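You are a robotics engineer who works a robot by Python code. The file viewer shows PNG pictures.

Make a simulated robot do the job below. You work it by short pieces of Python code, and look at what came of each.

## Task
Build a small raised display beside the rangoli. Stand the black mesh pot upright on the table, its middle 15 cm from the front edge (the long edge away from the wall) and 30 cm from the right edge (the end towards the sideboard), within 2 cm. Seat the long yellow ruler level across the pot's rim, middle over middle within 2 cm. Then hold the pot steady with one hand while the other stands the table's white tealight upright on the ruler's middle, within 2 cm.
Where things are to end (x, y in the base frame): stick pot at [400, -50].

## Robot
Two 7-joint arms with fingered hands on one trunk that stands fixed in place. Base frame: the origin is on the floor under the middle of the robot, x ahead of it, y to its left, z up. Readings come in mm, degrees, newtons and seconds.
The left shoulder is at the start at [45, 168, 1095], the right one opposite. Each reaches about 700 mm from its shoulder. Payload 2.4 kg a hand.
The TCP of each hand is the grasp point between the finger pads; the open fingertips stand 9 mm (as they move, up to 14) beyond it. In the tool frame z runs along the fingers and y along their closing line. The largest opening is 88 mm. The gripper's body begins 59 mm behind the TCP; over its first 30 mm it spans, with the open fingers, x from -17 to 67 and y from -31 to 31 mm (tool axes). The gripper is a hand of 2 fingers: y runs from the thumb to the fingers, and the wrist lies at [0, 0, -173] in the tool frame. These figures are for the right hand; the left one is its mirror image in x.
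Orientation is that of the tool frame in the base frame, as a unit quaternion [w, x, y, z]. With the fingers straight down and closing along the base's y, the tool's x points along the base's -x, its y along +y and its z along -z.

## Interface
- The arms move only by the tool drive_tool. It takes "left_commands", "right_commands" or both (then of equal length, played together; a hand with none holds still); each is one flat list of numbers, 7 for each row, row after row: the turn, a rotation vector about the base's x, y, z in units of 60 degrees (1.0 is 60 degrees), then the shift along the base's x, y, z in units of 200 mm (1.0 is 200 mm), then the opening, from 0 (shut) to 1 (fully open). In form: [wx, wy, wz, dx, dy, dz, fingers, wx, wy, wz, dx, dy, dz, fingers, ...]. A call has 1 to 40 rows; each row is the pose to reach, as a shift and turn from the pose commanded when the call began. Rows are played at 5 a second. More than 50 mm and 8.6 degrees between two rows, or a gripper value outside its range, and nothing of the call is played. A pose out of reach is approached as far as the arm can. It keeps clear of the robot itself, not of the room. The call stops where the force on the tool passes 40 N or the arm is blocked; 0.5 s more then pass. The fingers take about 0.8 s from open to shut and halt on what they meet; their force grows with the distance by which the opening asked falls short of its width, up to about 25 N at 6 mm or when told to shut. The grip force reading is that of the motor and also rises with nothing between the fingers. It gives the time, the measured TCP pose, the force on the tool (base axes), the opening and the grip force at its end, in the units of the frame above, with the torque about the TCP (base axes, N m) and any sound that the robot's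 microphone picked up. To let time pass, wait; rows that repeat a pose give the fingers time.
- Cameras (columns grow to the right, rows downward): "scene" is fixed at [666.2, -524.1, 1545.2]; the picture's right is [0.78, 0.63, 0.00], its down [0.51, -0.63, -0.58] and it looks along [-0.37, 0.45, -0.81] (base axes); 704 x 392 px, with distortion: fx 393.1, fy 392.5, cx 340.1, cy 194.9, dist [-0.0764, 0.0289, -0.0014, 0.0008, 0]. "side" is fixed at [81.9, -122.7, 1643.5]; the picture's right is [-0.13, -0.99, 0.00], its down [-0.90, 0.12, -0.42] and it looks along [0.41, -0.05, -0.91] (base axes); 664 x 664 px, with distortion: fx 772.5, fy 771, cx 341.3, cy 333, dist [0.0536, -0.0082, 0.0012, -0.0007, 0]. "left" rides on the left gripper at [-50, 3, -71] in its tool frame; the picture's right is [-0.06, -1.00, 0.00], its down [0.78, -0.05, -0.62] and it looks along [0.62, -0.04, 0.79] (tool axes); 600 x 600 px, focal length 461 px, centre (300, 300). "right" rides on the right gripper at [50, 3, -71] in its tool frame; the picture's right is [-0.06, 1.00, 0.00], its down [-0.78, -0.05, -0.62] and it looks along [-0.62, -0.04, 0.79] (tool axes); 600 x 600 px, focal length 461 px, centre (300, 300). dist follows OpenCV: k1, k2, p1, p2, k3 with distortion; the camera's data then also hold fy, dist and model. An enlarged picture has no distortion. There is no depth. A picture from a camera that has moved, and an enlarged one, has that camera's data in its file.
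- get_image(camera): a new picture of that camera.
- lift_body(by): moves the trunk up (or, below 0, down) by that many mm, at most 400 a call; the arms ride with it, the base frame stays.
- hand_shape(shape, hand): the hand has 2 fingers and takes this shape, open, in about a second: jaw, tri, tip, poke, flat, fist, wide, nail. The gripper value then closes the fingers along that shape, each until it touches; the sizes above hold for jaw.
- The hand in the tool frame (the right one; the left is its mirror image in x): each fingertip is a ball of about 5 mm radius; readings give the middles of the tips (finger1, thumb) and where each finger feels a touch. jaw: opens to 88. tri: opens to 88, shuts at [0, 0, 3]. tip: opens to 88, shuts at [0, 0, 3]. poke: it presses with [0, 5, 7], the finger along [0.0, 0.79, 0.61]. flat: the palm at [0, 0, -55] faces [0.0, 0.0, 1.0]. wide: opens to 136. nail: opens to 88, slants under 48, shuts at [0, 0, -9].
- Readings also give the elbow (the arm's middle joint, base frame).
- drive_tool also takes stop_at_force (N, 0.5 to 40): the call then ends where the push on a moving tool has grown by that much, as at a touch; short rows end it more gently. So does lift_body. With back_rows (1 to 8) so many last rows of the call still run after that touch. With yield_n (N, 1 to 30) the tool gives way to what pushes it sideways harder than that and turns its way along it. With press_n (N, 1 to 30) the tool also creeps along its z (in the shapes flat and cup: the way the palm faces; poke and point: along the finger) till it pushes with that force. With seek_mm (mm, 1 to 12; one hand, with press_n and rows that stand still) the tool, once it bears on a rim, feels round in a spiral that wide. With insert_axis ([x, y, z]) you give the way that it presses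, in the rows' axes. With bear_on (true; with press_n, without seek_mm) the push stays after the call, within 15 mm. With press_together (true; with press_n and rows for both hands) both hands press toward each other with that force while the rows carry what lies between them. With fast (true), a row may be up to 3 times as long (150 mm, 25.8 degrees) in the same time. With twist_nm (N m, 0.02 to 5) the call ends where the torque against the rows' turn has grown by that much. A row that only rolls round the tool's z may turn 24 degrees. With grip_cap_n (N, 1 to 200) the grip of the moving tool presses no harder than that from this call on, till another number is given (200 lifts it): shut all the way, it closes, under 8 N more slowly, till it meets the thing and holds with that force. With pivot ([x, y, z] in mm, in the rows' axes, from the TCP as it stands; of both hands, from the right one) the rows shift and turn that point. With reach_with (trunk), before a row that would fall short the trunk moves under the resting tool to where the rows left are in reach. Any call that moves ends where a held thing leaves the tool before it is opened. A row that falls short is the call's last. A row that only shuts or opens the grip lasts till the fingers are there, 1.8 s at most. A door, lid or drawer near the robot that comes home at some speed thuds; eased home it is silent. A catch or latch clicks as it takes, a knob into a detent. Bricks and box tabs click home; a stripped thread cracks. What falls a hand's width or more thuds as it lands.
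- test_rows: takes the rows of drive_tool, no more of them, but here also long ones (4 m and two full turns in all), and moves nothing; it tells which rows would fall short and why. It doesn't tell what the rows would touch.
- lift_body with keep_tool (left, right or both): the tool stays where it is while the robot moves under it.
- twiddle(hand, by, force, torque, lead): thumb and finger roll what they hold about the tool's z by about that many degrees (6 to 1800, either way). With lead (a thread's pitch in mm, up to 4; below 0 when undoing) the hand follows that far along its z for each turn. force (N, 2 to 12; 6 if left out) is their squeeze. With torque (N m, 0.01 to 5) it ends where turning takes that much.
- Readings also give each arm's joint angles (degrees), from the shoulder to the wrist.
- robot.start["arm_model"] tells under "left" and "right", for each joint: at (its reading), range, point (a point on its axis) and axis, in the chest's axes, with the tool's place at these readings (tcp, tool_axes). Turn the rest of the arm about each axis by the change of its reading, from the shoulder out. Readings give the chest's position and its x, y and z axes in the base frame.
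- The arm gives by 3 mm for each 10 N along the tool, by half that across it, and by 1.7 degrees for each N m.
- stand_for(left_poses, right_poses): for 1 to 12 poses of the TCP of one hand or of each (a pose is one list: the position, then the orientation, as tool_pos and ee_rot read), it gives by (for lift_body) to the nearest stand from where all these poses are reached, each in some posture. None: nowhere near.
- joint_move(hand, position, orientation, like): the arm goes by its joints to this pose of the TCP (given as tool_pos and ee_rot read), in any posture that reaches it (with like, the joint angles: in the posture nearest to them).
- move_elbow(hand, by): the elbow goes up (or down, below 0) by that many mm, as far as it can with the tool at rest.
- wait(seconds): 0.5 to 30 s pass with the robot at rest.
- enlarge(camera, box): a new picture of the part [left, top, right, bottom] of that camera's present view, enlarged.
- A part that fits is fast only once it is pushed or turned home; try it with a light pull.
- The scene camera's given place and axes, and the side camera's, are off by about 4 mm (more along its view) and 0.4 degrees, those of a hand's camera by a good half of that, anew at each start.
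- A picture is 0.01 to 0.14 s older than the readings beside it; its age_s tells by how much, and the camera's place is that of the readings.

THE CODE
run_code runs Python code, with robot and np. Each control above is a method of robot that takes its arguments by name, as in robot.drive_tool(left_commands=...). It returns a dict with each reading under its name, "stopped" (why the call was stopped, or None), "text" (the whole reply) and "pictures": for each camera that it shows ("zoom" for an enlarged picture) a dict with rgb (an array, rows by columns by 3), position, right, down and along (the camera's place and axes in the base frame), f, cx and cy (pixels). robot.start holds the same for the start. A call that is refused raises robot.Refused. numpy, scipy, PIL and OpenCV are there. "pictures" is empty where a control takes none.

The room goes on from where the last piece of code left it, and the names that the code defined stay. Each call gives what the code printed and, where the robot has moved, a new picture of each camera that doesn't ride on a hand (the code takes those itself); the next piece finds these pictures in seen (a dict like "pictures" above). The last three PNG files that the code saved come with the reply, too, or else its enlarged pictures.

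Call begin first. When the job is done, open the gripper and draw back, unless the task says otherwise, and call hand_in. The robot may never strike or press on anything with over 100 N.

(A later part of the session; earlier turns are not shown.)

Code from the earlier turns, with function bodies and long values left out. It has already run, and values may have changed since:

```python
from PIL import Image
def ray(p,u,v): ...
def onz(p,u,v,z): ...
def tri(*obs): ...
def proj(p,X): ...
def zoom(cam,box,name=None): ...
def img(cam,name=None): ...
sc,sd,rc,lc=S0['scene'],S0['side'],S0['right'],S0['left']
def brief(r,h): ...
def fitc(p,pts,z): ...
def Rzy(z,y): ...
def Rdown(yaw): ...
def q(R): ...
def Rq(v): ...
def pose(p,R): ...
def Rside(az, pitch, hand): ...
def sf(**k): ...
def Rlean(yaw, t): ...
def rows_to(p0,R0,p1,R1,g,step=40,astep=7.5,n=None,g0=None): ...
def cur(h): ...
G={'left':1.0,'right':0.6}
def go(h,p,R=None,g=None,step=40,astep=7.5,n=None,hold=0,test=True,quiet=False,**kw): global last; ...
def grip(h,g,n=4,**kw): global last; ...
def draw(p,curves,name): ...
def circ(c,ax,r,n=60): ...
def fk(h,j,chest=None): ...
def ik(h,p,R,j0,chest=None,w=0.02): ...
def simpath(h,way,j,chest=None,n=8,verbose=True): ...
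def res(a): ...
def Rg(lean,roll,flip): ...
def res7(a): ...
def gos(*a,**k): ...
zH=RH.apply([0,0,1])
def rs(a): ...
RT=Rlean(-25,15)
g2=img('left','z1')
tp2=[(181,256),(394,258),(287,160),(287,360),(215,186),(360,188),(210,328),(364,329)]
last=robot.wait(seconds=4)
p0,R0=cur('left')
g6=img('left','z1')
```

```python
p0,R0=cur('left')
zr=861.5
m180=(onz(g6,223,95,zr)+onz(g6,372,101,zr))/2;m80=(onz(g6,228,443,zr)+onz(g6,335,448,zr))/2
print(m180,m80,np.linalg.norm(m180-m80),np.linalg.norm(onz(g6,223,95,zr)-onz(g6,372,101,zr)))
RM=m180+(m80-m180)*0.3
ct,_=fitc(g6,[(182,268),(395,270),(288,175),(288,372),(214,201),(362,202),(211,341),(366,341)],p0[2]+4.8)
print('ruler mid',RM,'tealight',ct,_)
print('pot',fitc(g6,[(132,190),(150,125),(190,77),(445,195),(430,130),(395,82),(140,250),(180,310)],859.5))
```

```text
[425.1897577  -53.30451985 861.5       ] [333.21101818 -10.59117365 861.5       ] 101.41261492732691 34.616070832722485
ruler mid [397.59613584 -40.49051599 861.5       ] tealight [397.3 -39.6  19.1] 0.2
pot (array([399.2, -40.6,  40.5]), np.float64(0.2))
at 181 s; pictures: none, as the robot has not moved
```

```python
gos('left',[396.2,-41.8,879],RT,step=4,hold=2)
r=go('left',[396.2,-41.8,871],RT,step=0.8,stop_at_force=1.5)
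last=robot.wait(seconds=2);brief(last,'left');print(last['left_mean force'],last['right_mean force'])
g6=img('left','z1');g7=zoom('scene',[355,145,415,205],'z2');g9=img('right','z3')
```

```text
left pos [397.5, -42.0, 880.6] q [0.127, 0.213, 0.968, -0.03] F [-0.3, 0.4, -0.4] M [-0.02, -0.02, -0.01] open 33.9 gf 3.5 tips [[0.0, 22.7, 2.5], [0.3, -21.8, 3.1]] stopped None
   joints [111.3, 18.0, -82.0, 107.2, -91.2, 91.0, -25.2] elbow [329.9, 223.2, 1009.8] {'left_touch': [[0.0, 19.5, 2.8], [0.1, -17.7, 2.7]], 'right_touch': [[-0.1, 39.6, 2.9], [-0.5, -39.9, -8.8]]}
left pos [397.1, -42.6, 872.6] q [0.127, 0.214, 0.968, -0.026] F [0.0, 0.2, 0.3] M [-0.01, 0.01, 0.0] open 33.9 gf 3.9 tips [[0.1, 21.8, 2.5], [0.3, -21.8, 3.1]] stopped stopped in row 12 (left hand): the force on the tool changed by as much as was asked; the commanded pose now lies on the row's line, as far along as the tool got
   joints [110.7, 17.9, -82.7, 107.5, -92.0, 90.9, -24.9] elbow [328.7, 222.4, 1006.3] {'left_touch': [[0.1, 18.8, 2.8], [0.2, -18.7, 3.8]], 'right_touch': [[0.2, 40.4, 1.2], [-0.2, -40.2, -9.7]]}
left pos [397.1, -42.6, 872.6] q [0.127, 0.214, 0.968, -0.026] F [-0.1, -0.4, 0.3] M [0.0, -0.01, -0.02] open 33.9 gf 4.0 tips [[0.1, 21.8, 2.5], [0.3, -21.8, 3.1]] stopped None
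   joints [110.7, 17.9, -82.7, 107.6, -92.0, 90.9, -24.9] elbow [328.7, 222.4, 1006.3] {'left_touch': [[0.1, 18.2, 3.5], [0.4, -19.1, 3.0]], 'right_touch': [[0.1, 39.6, 2.1], [0.2, -39.9, -8.8]]}
[0.01, -0.09, 0.23] [-0.08, 0.44, 1.32]
at 187 s; pictures: scene, side, z1.png, z2.png, z3.png
```

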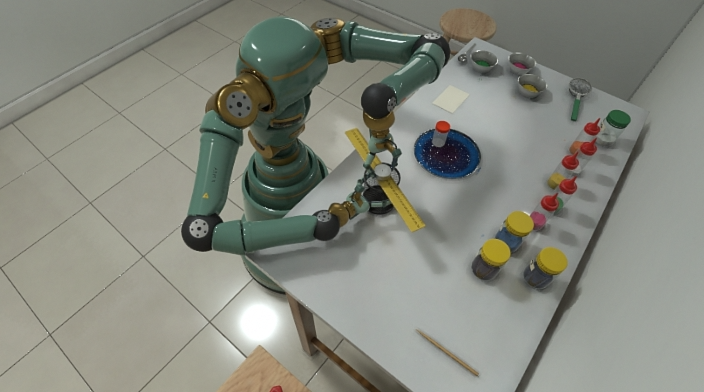

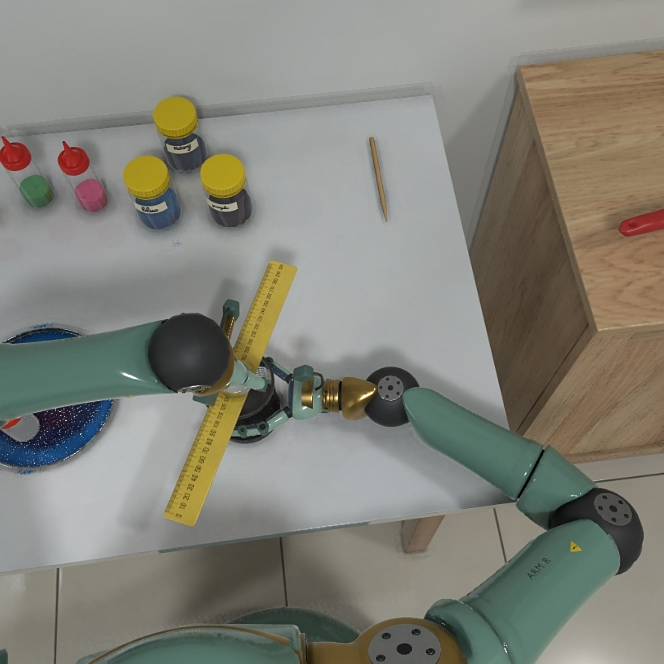

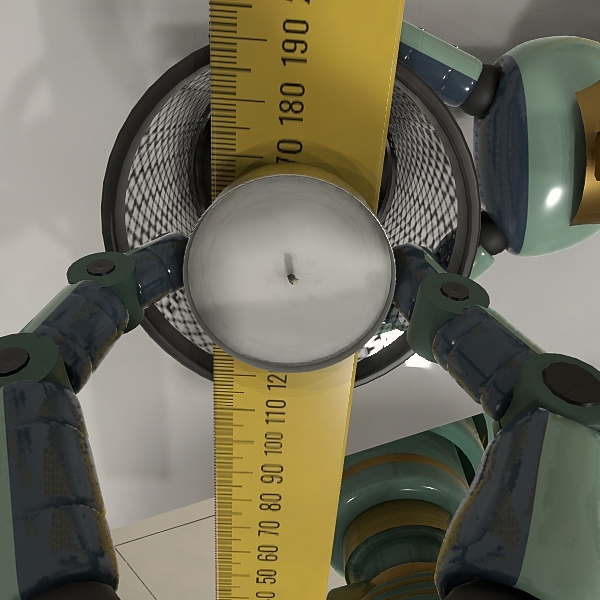

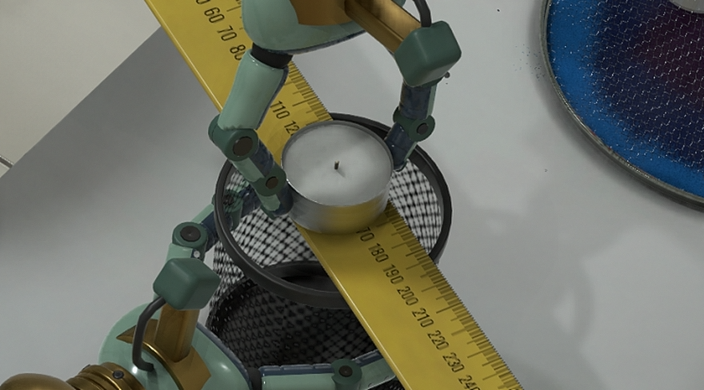

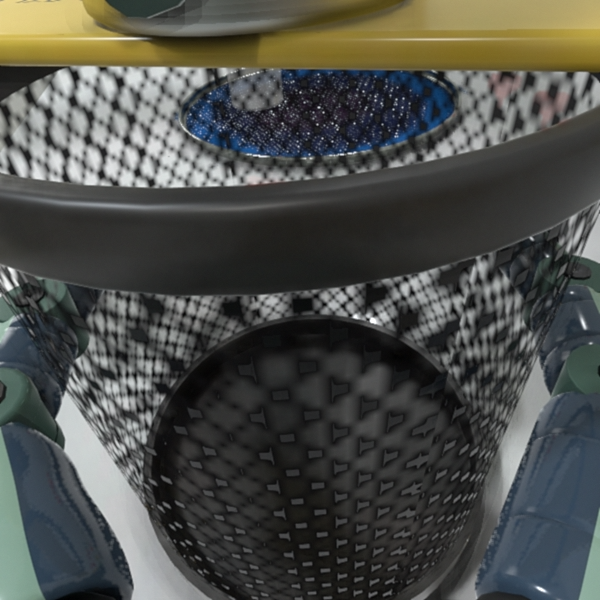

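```python
rows=[]
for g in [0.35,0.39,0.43,0.48,0.54,0.58,0.58,0.58]: rows+=[0,0,0,0,0,0,g]
last=robot.drive_tool(left_commands=rows);G['left']=0.58;brief(last,'left')
last=robot.wait(seconds=1)
p0,R0=cur('left')
gos('left',p0+[0,0,22],R0,step=4)
gos('left',p0+[-5,5,70],R0,step=12,hold=2)
g6=img('left','z1');g7=zoom('scene',[355,145,415,205],'z2');g9=img('right','z3')
```

```text
left pos [397.1, -42.6, 872.5] q [0.127, 0.214, 0.968, -0.026] F [0.6, 0.0, 0.1] M [-0.04, -0.01, 0.01] open 50.2 gf 0.0 tips [[1.3, 30.3, 3.2], [0.9, -31.4, 2.7]] stopped None
   joints [110.7, 17.9, -82.7, 107.6, -92.0, 90.9, -24.9] elbow [328.7, 222.4, 1006.3] {'right_touch': [[0.7, 40.6, 1.7], [-0.1, -38.9, -9.7]]}
left pos [396.5, -42.3, 894.1] q [0.127, 0.214, 0.968, -0.026] F [-0.2, -0.3, 0.4] M [-0.02, -0.02, -0.01] open 50.2 gf 0.1 tips [[1.3, 30.3, 3.2], [0.9, -31.4, 2.7]] stopped None
   joints [112.9, 17.4, -80.7, 106.1, -89.3, 92.8, -25.7] elbow [329.3, 222.3, 1020.4] {'right_touch': [[0.1, 40.4, 1.6], [-0.2, -40.4, -9.2]]}
left pos [391.1, -37.4, 943.6] q [0.127, 0.214, 0.968, -0.026] F [1.0, 0.5, -0.1] M [-0.03, 0.0, -0.01] open 50.2 gf 0.0 tips [[1.3, 30.3, 3.2], [0.9, -31.4, 2.7]] stopped None
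   joints [118.0, 17.2, -76.3, 102.7, -83.4, 97.5, -27.5] elbow [318.0, 220.4, 1042.9] {'right_touch': [[-0.5, 40.6, 2.2], [-0.4, -39.3, -8.8]]}
at 194 s; pictures: scene, side, z1.png, z2.png, z3.png
```

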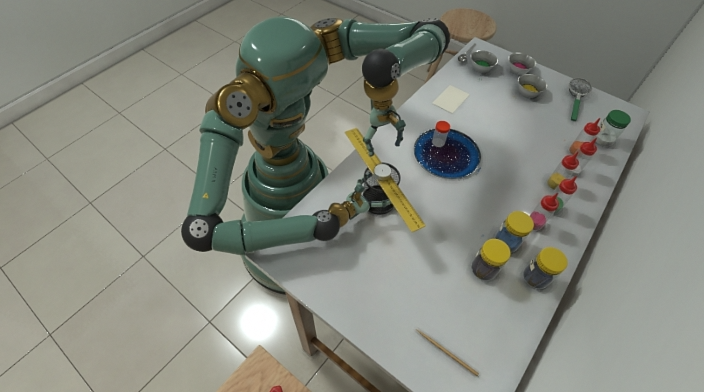

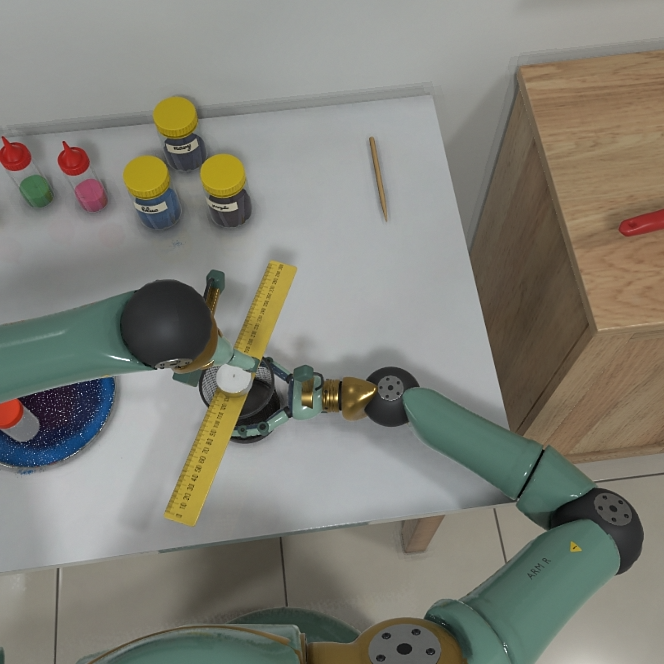

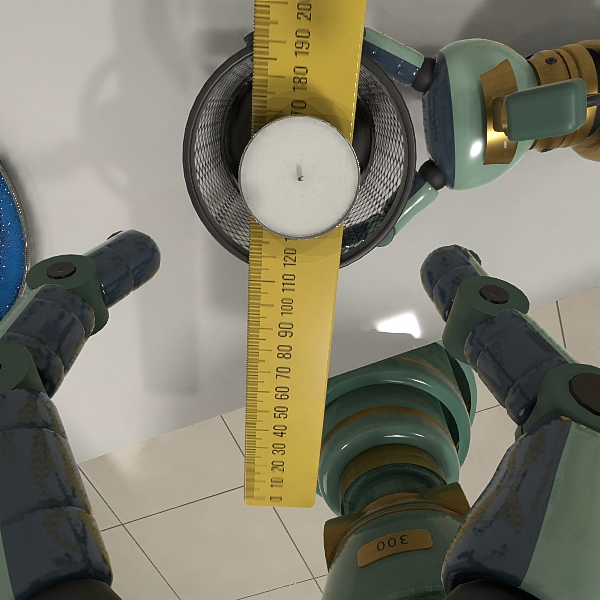

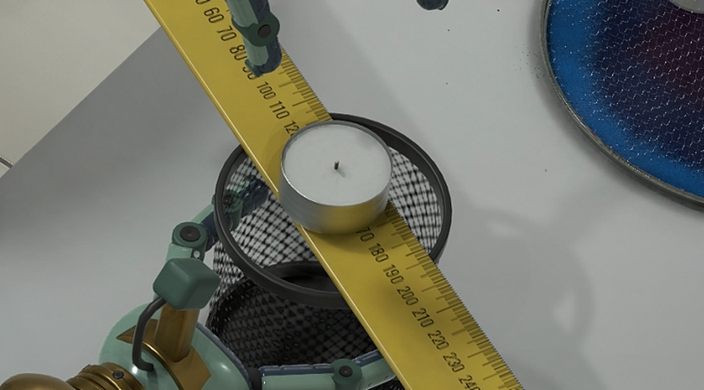

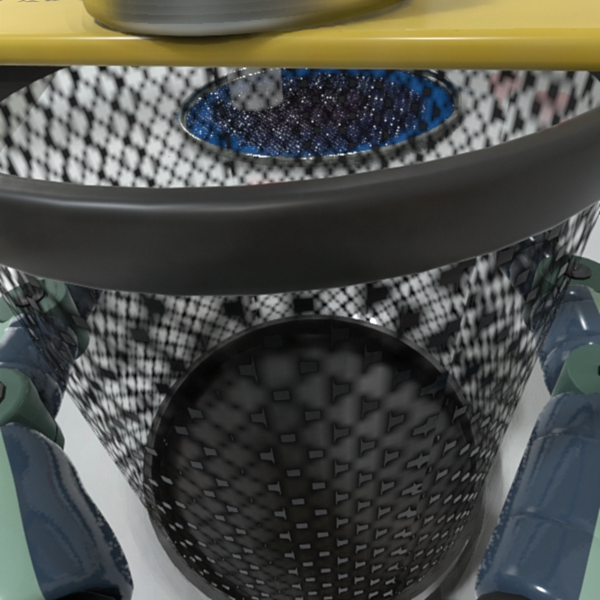

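```python
last=robot.wait(seconds=1)
gos('left',[370,130,990],RT,step=20)
rows=[]
for g in [0.55,0.58,0.61,0.64,0.67,0.71,0.76,0.82,0.85,0.85]: rows+=[0,0,0,0,0,0,g]
last=robot.drive_tool(right_commands=rows);G['right']=0.85;brief(last,'right')
p0,R0=cur('right')
gos('right',p0-zH*45,R0,step=6)
gos('right',p0-zH*100+[0,0,12],Rside(80,10,'right'),step=10,astep=3)
g7=zoom('scene',[330,120,450,245],'z2');g9=img('right','z3')
```

```text
left pos [370.7, 130.1, 990.7] q [0.127, 0.214, 0.968, -0.026] F [0.3, 0.1, -0.3] M [-0.01, 0.03, -0.01] open 50.2 gf 0.0 tips [[1.3, 30.3, 3.2], [0.9, -31.4, 2.7]] stopped None
   joints [123.4, 49.1, -70.4, 114.5, -71.2, 105.2, -44.1] elbow [248.1, 351.9, 1041.0] {'right_touch': [[0.4, 39.9, 2.1], [-0.3, -39.8, -9.5]]}
right pos [400.0, -37.9, 817.0] q [-0.438, 0.562, 0.47, 0.52] F [-0.2, 0.6, -0.2] M [0.0, -0.05, 0.0] open 115.1 gf 0.1 tips [[0.2, 63.0, -5.2], [1.2, -63.6, -5.8]] stopped None
   joints [55.9, 58.8, -62.3, 115.0, 150.0, -29.1, 3.3] elbow [193.3, -388.7, 853.3] {}
right pos [390.1, -82.6, 819.2] q [-0.439, 0.561, 0.471, 0.52] F [-0.3, -0.3, 0.0] M [0.02, -0.02, 0.03] open 115.1 gf 0.1 tips [[0.2, 63.0, -5.2], [1.2, -63.6, -5.8]] stopped None
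   joints [39.4, 61.8, -42.3, 114.5, 145.4, -39.6, 6.6] elbow [152.7, -396.2, 841.6] {}
right pos [383.9, -136.1, 836.1] q [-0.415, 0.587, 0.492, 0.491] F [-1.0, 0.1, -0.1] M [-0.01, -0.01, 0.0] open 115.1 gf 0.1 tips [[0.2, 63.0, -5.2], [1.2, -63.6, -5.8]] stopped None
   joints [37.8, 72.9, -36.8, 114.7, 150.1, -46.5, 7.4] elbow [128.6, -418.7, 885.6] {}
at 205 s; pictures: scene, side, z2.png, z3.png
```

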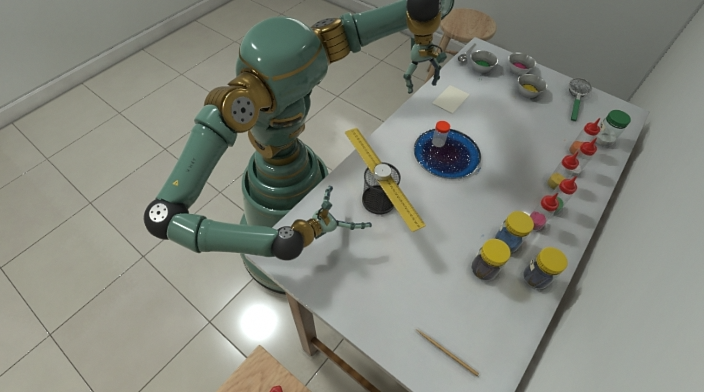

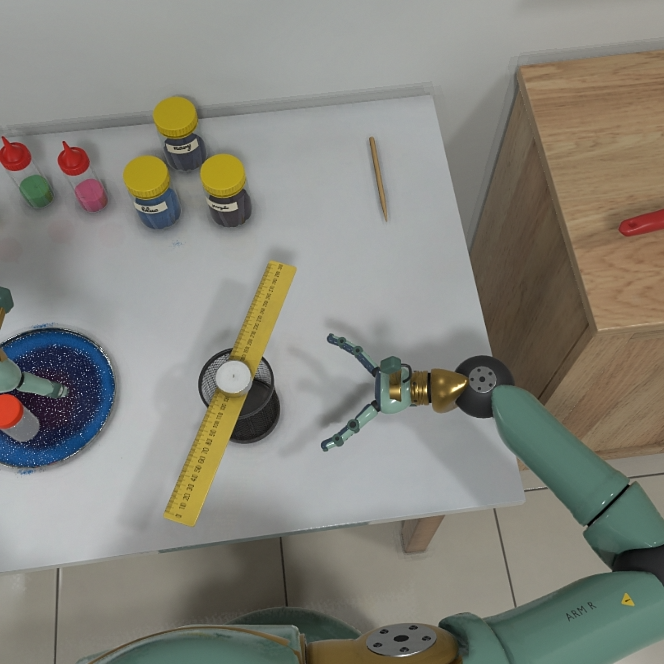

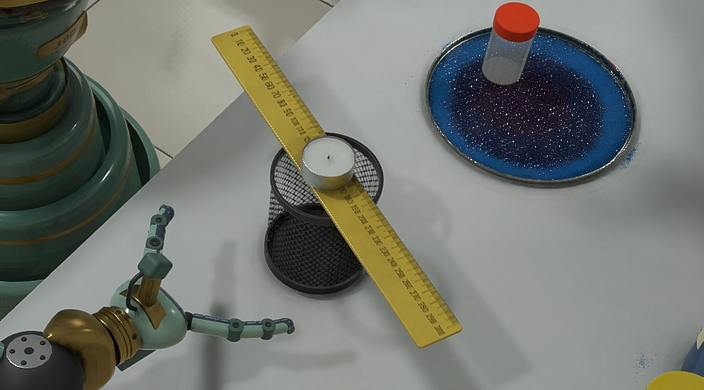

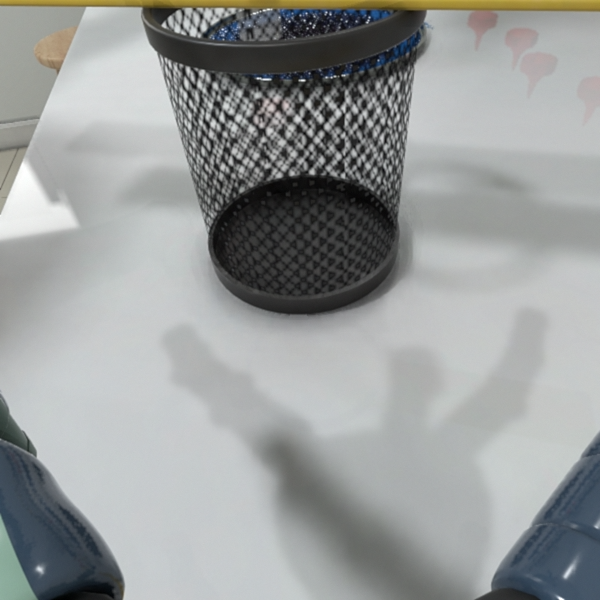

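```python
gos('right',[375,-230,950],Rside(80,45,'right'),step=20,astep=5)
gos('left',[340,230,1000],RT,g=1.0,step=25)
last=robot.wait(seconds=4)
k1=zoom('side',[120,240,400,540],'z1');k2=zoom('scene',[330,120,450,245],'z2')
n1=img('scene');n2=img('side')
Image.fromarray(np.vstack([sc['rgb'],n1['rgb']])).save('z3.png')
```

```text
right pos [376.1, -231.9, 950.3] q [-0.244, 0.707, 0.594, 0.296] F [0.6, 0.4, -0.3] M [-0.01, 0.01, 0.01] open 115.1 gf 0.0 tips [[0.2, 63.0, -5.2], [1.2, -63.6, -5.8]] stopped None
   joints [73.7, 75.8, -32.3, 106.3, 126.1, -89.7, 47.4] elbow [150.5, -427.2, 943.1] {}
left pos [340.0, 232.7, 999.0] q [0.127, 0.213, 0.968, -0.032] F [-0.2, -0.5, 0.0] M [0.0, 0.0, 0.0] open 88.1 gf 0.0 tips [[-0.8, 49.3, 3.2], [-0.3, -49.9, 2.9]] stopped None
   joints [122.0, 68.9, -64.4, 116.8, -67.2, 111.7, -59.2] elbow [173.7, 412.3, 1012.3] {}
at 213 s; pictures: scene, side, z1.png, z2.png, z3.png
```

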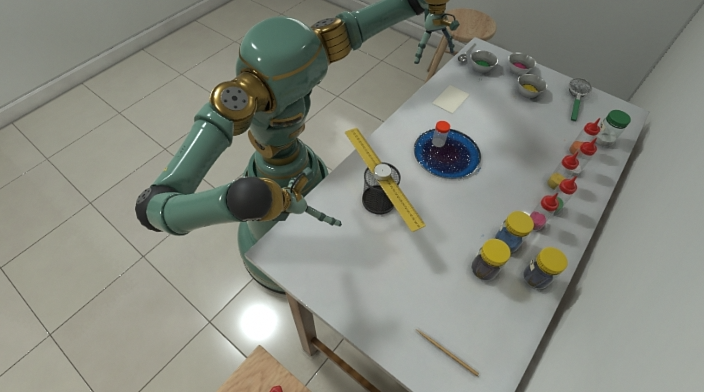

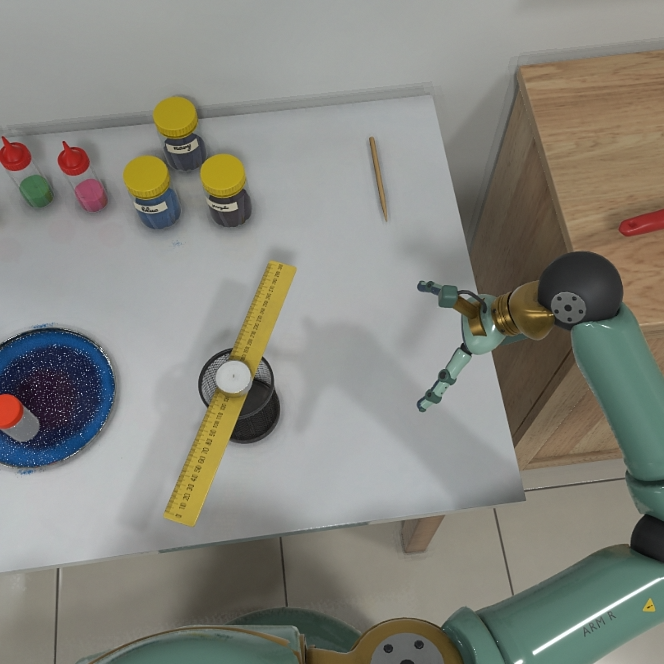

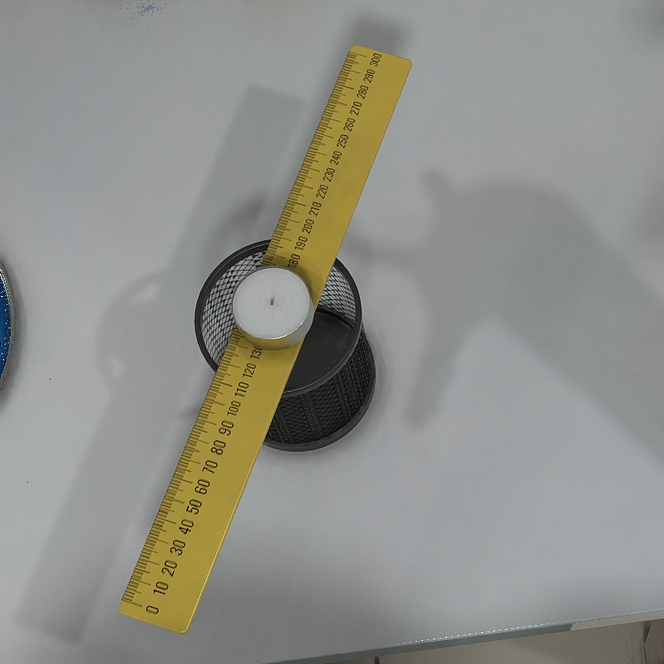

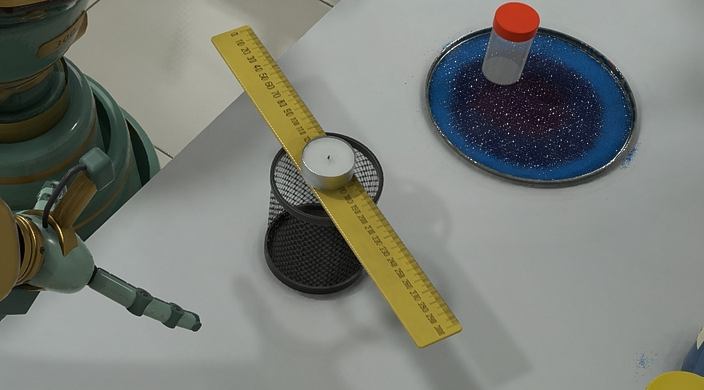

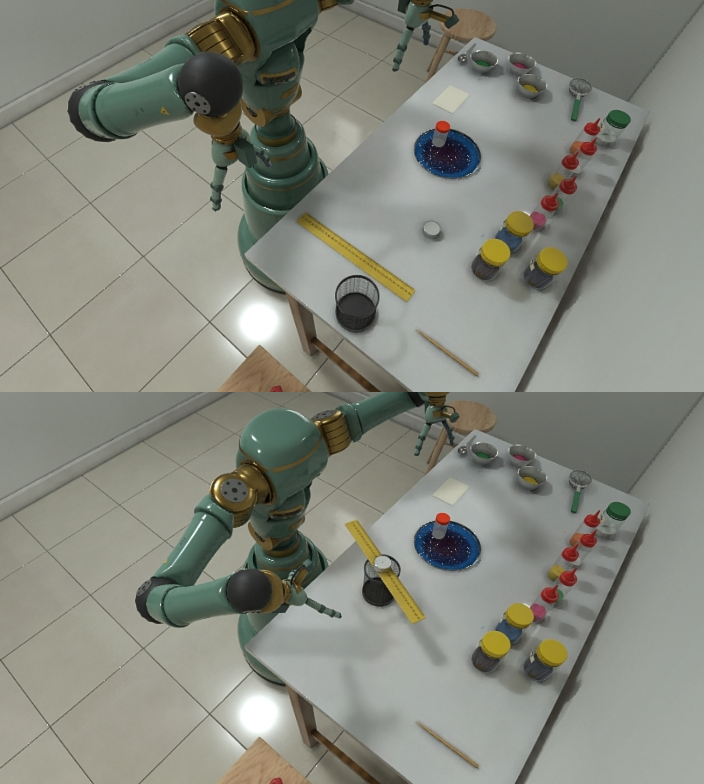

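```python
C=[tri((k1,352,44),(k2,463,329)),tri((k1,413,60),(k2,420,349)),tri((k1,118,613),(k2,248,25)),tri((k1,185,635),(k2,210,38))]
for c in C: print(c)
print('ruler mid',np.mean([c[0] for c in C],0))
print('tealight',tri((k1,272,303),(k2,328.5,157)))
print('pot',tri((k1,278.5,316),(k2,327,177)),fitc(k1,[(194,318),(363,314),(215,264),(345,265),(310,390),(212,365),(348,360)],860))
print('edges',onz(n2,525,501,760),onz(n2,200,548,760),onz(n2,478,290,760))
```

```text
(array([540.6, -96.3, 864.8]), [1.3, 1.3])
(array([ 527.1, -126.9,  864.9]), [1.5, 1.5])
(array([260.6,  35.7, 863. ]), [2.4, 2.4])
(array([246.6,   5.9, 863.4]), [2.1, 2.1])
ruler mid [393.725 -45.4   864.025]
tealight (array([394.7, -45.8, 880.4]), [2.0, 2.0])
pot (array([396.1, -46.4, 859.4]), [2.1, 2.1]) (array([395.2, -48.3,  41.5]), np.float64(1.2))
edges [ 248.55083387 -354.79926819  760.        ] [243.25316596  14.61941667 760.        ] [ 522.38296612 -356.6386772   760.        ]
at 213 s; pictures: none, as the robot has not moved
```

Request:
hand_in()

```text
Handed in.
```

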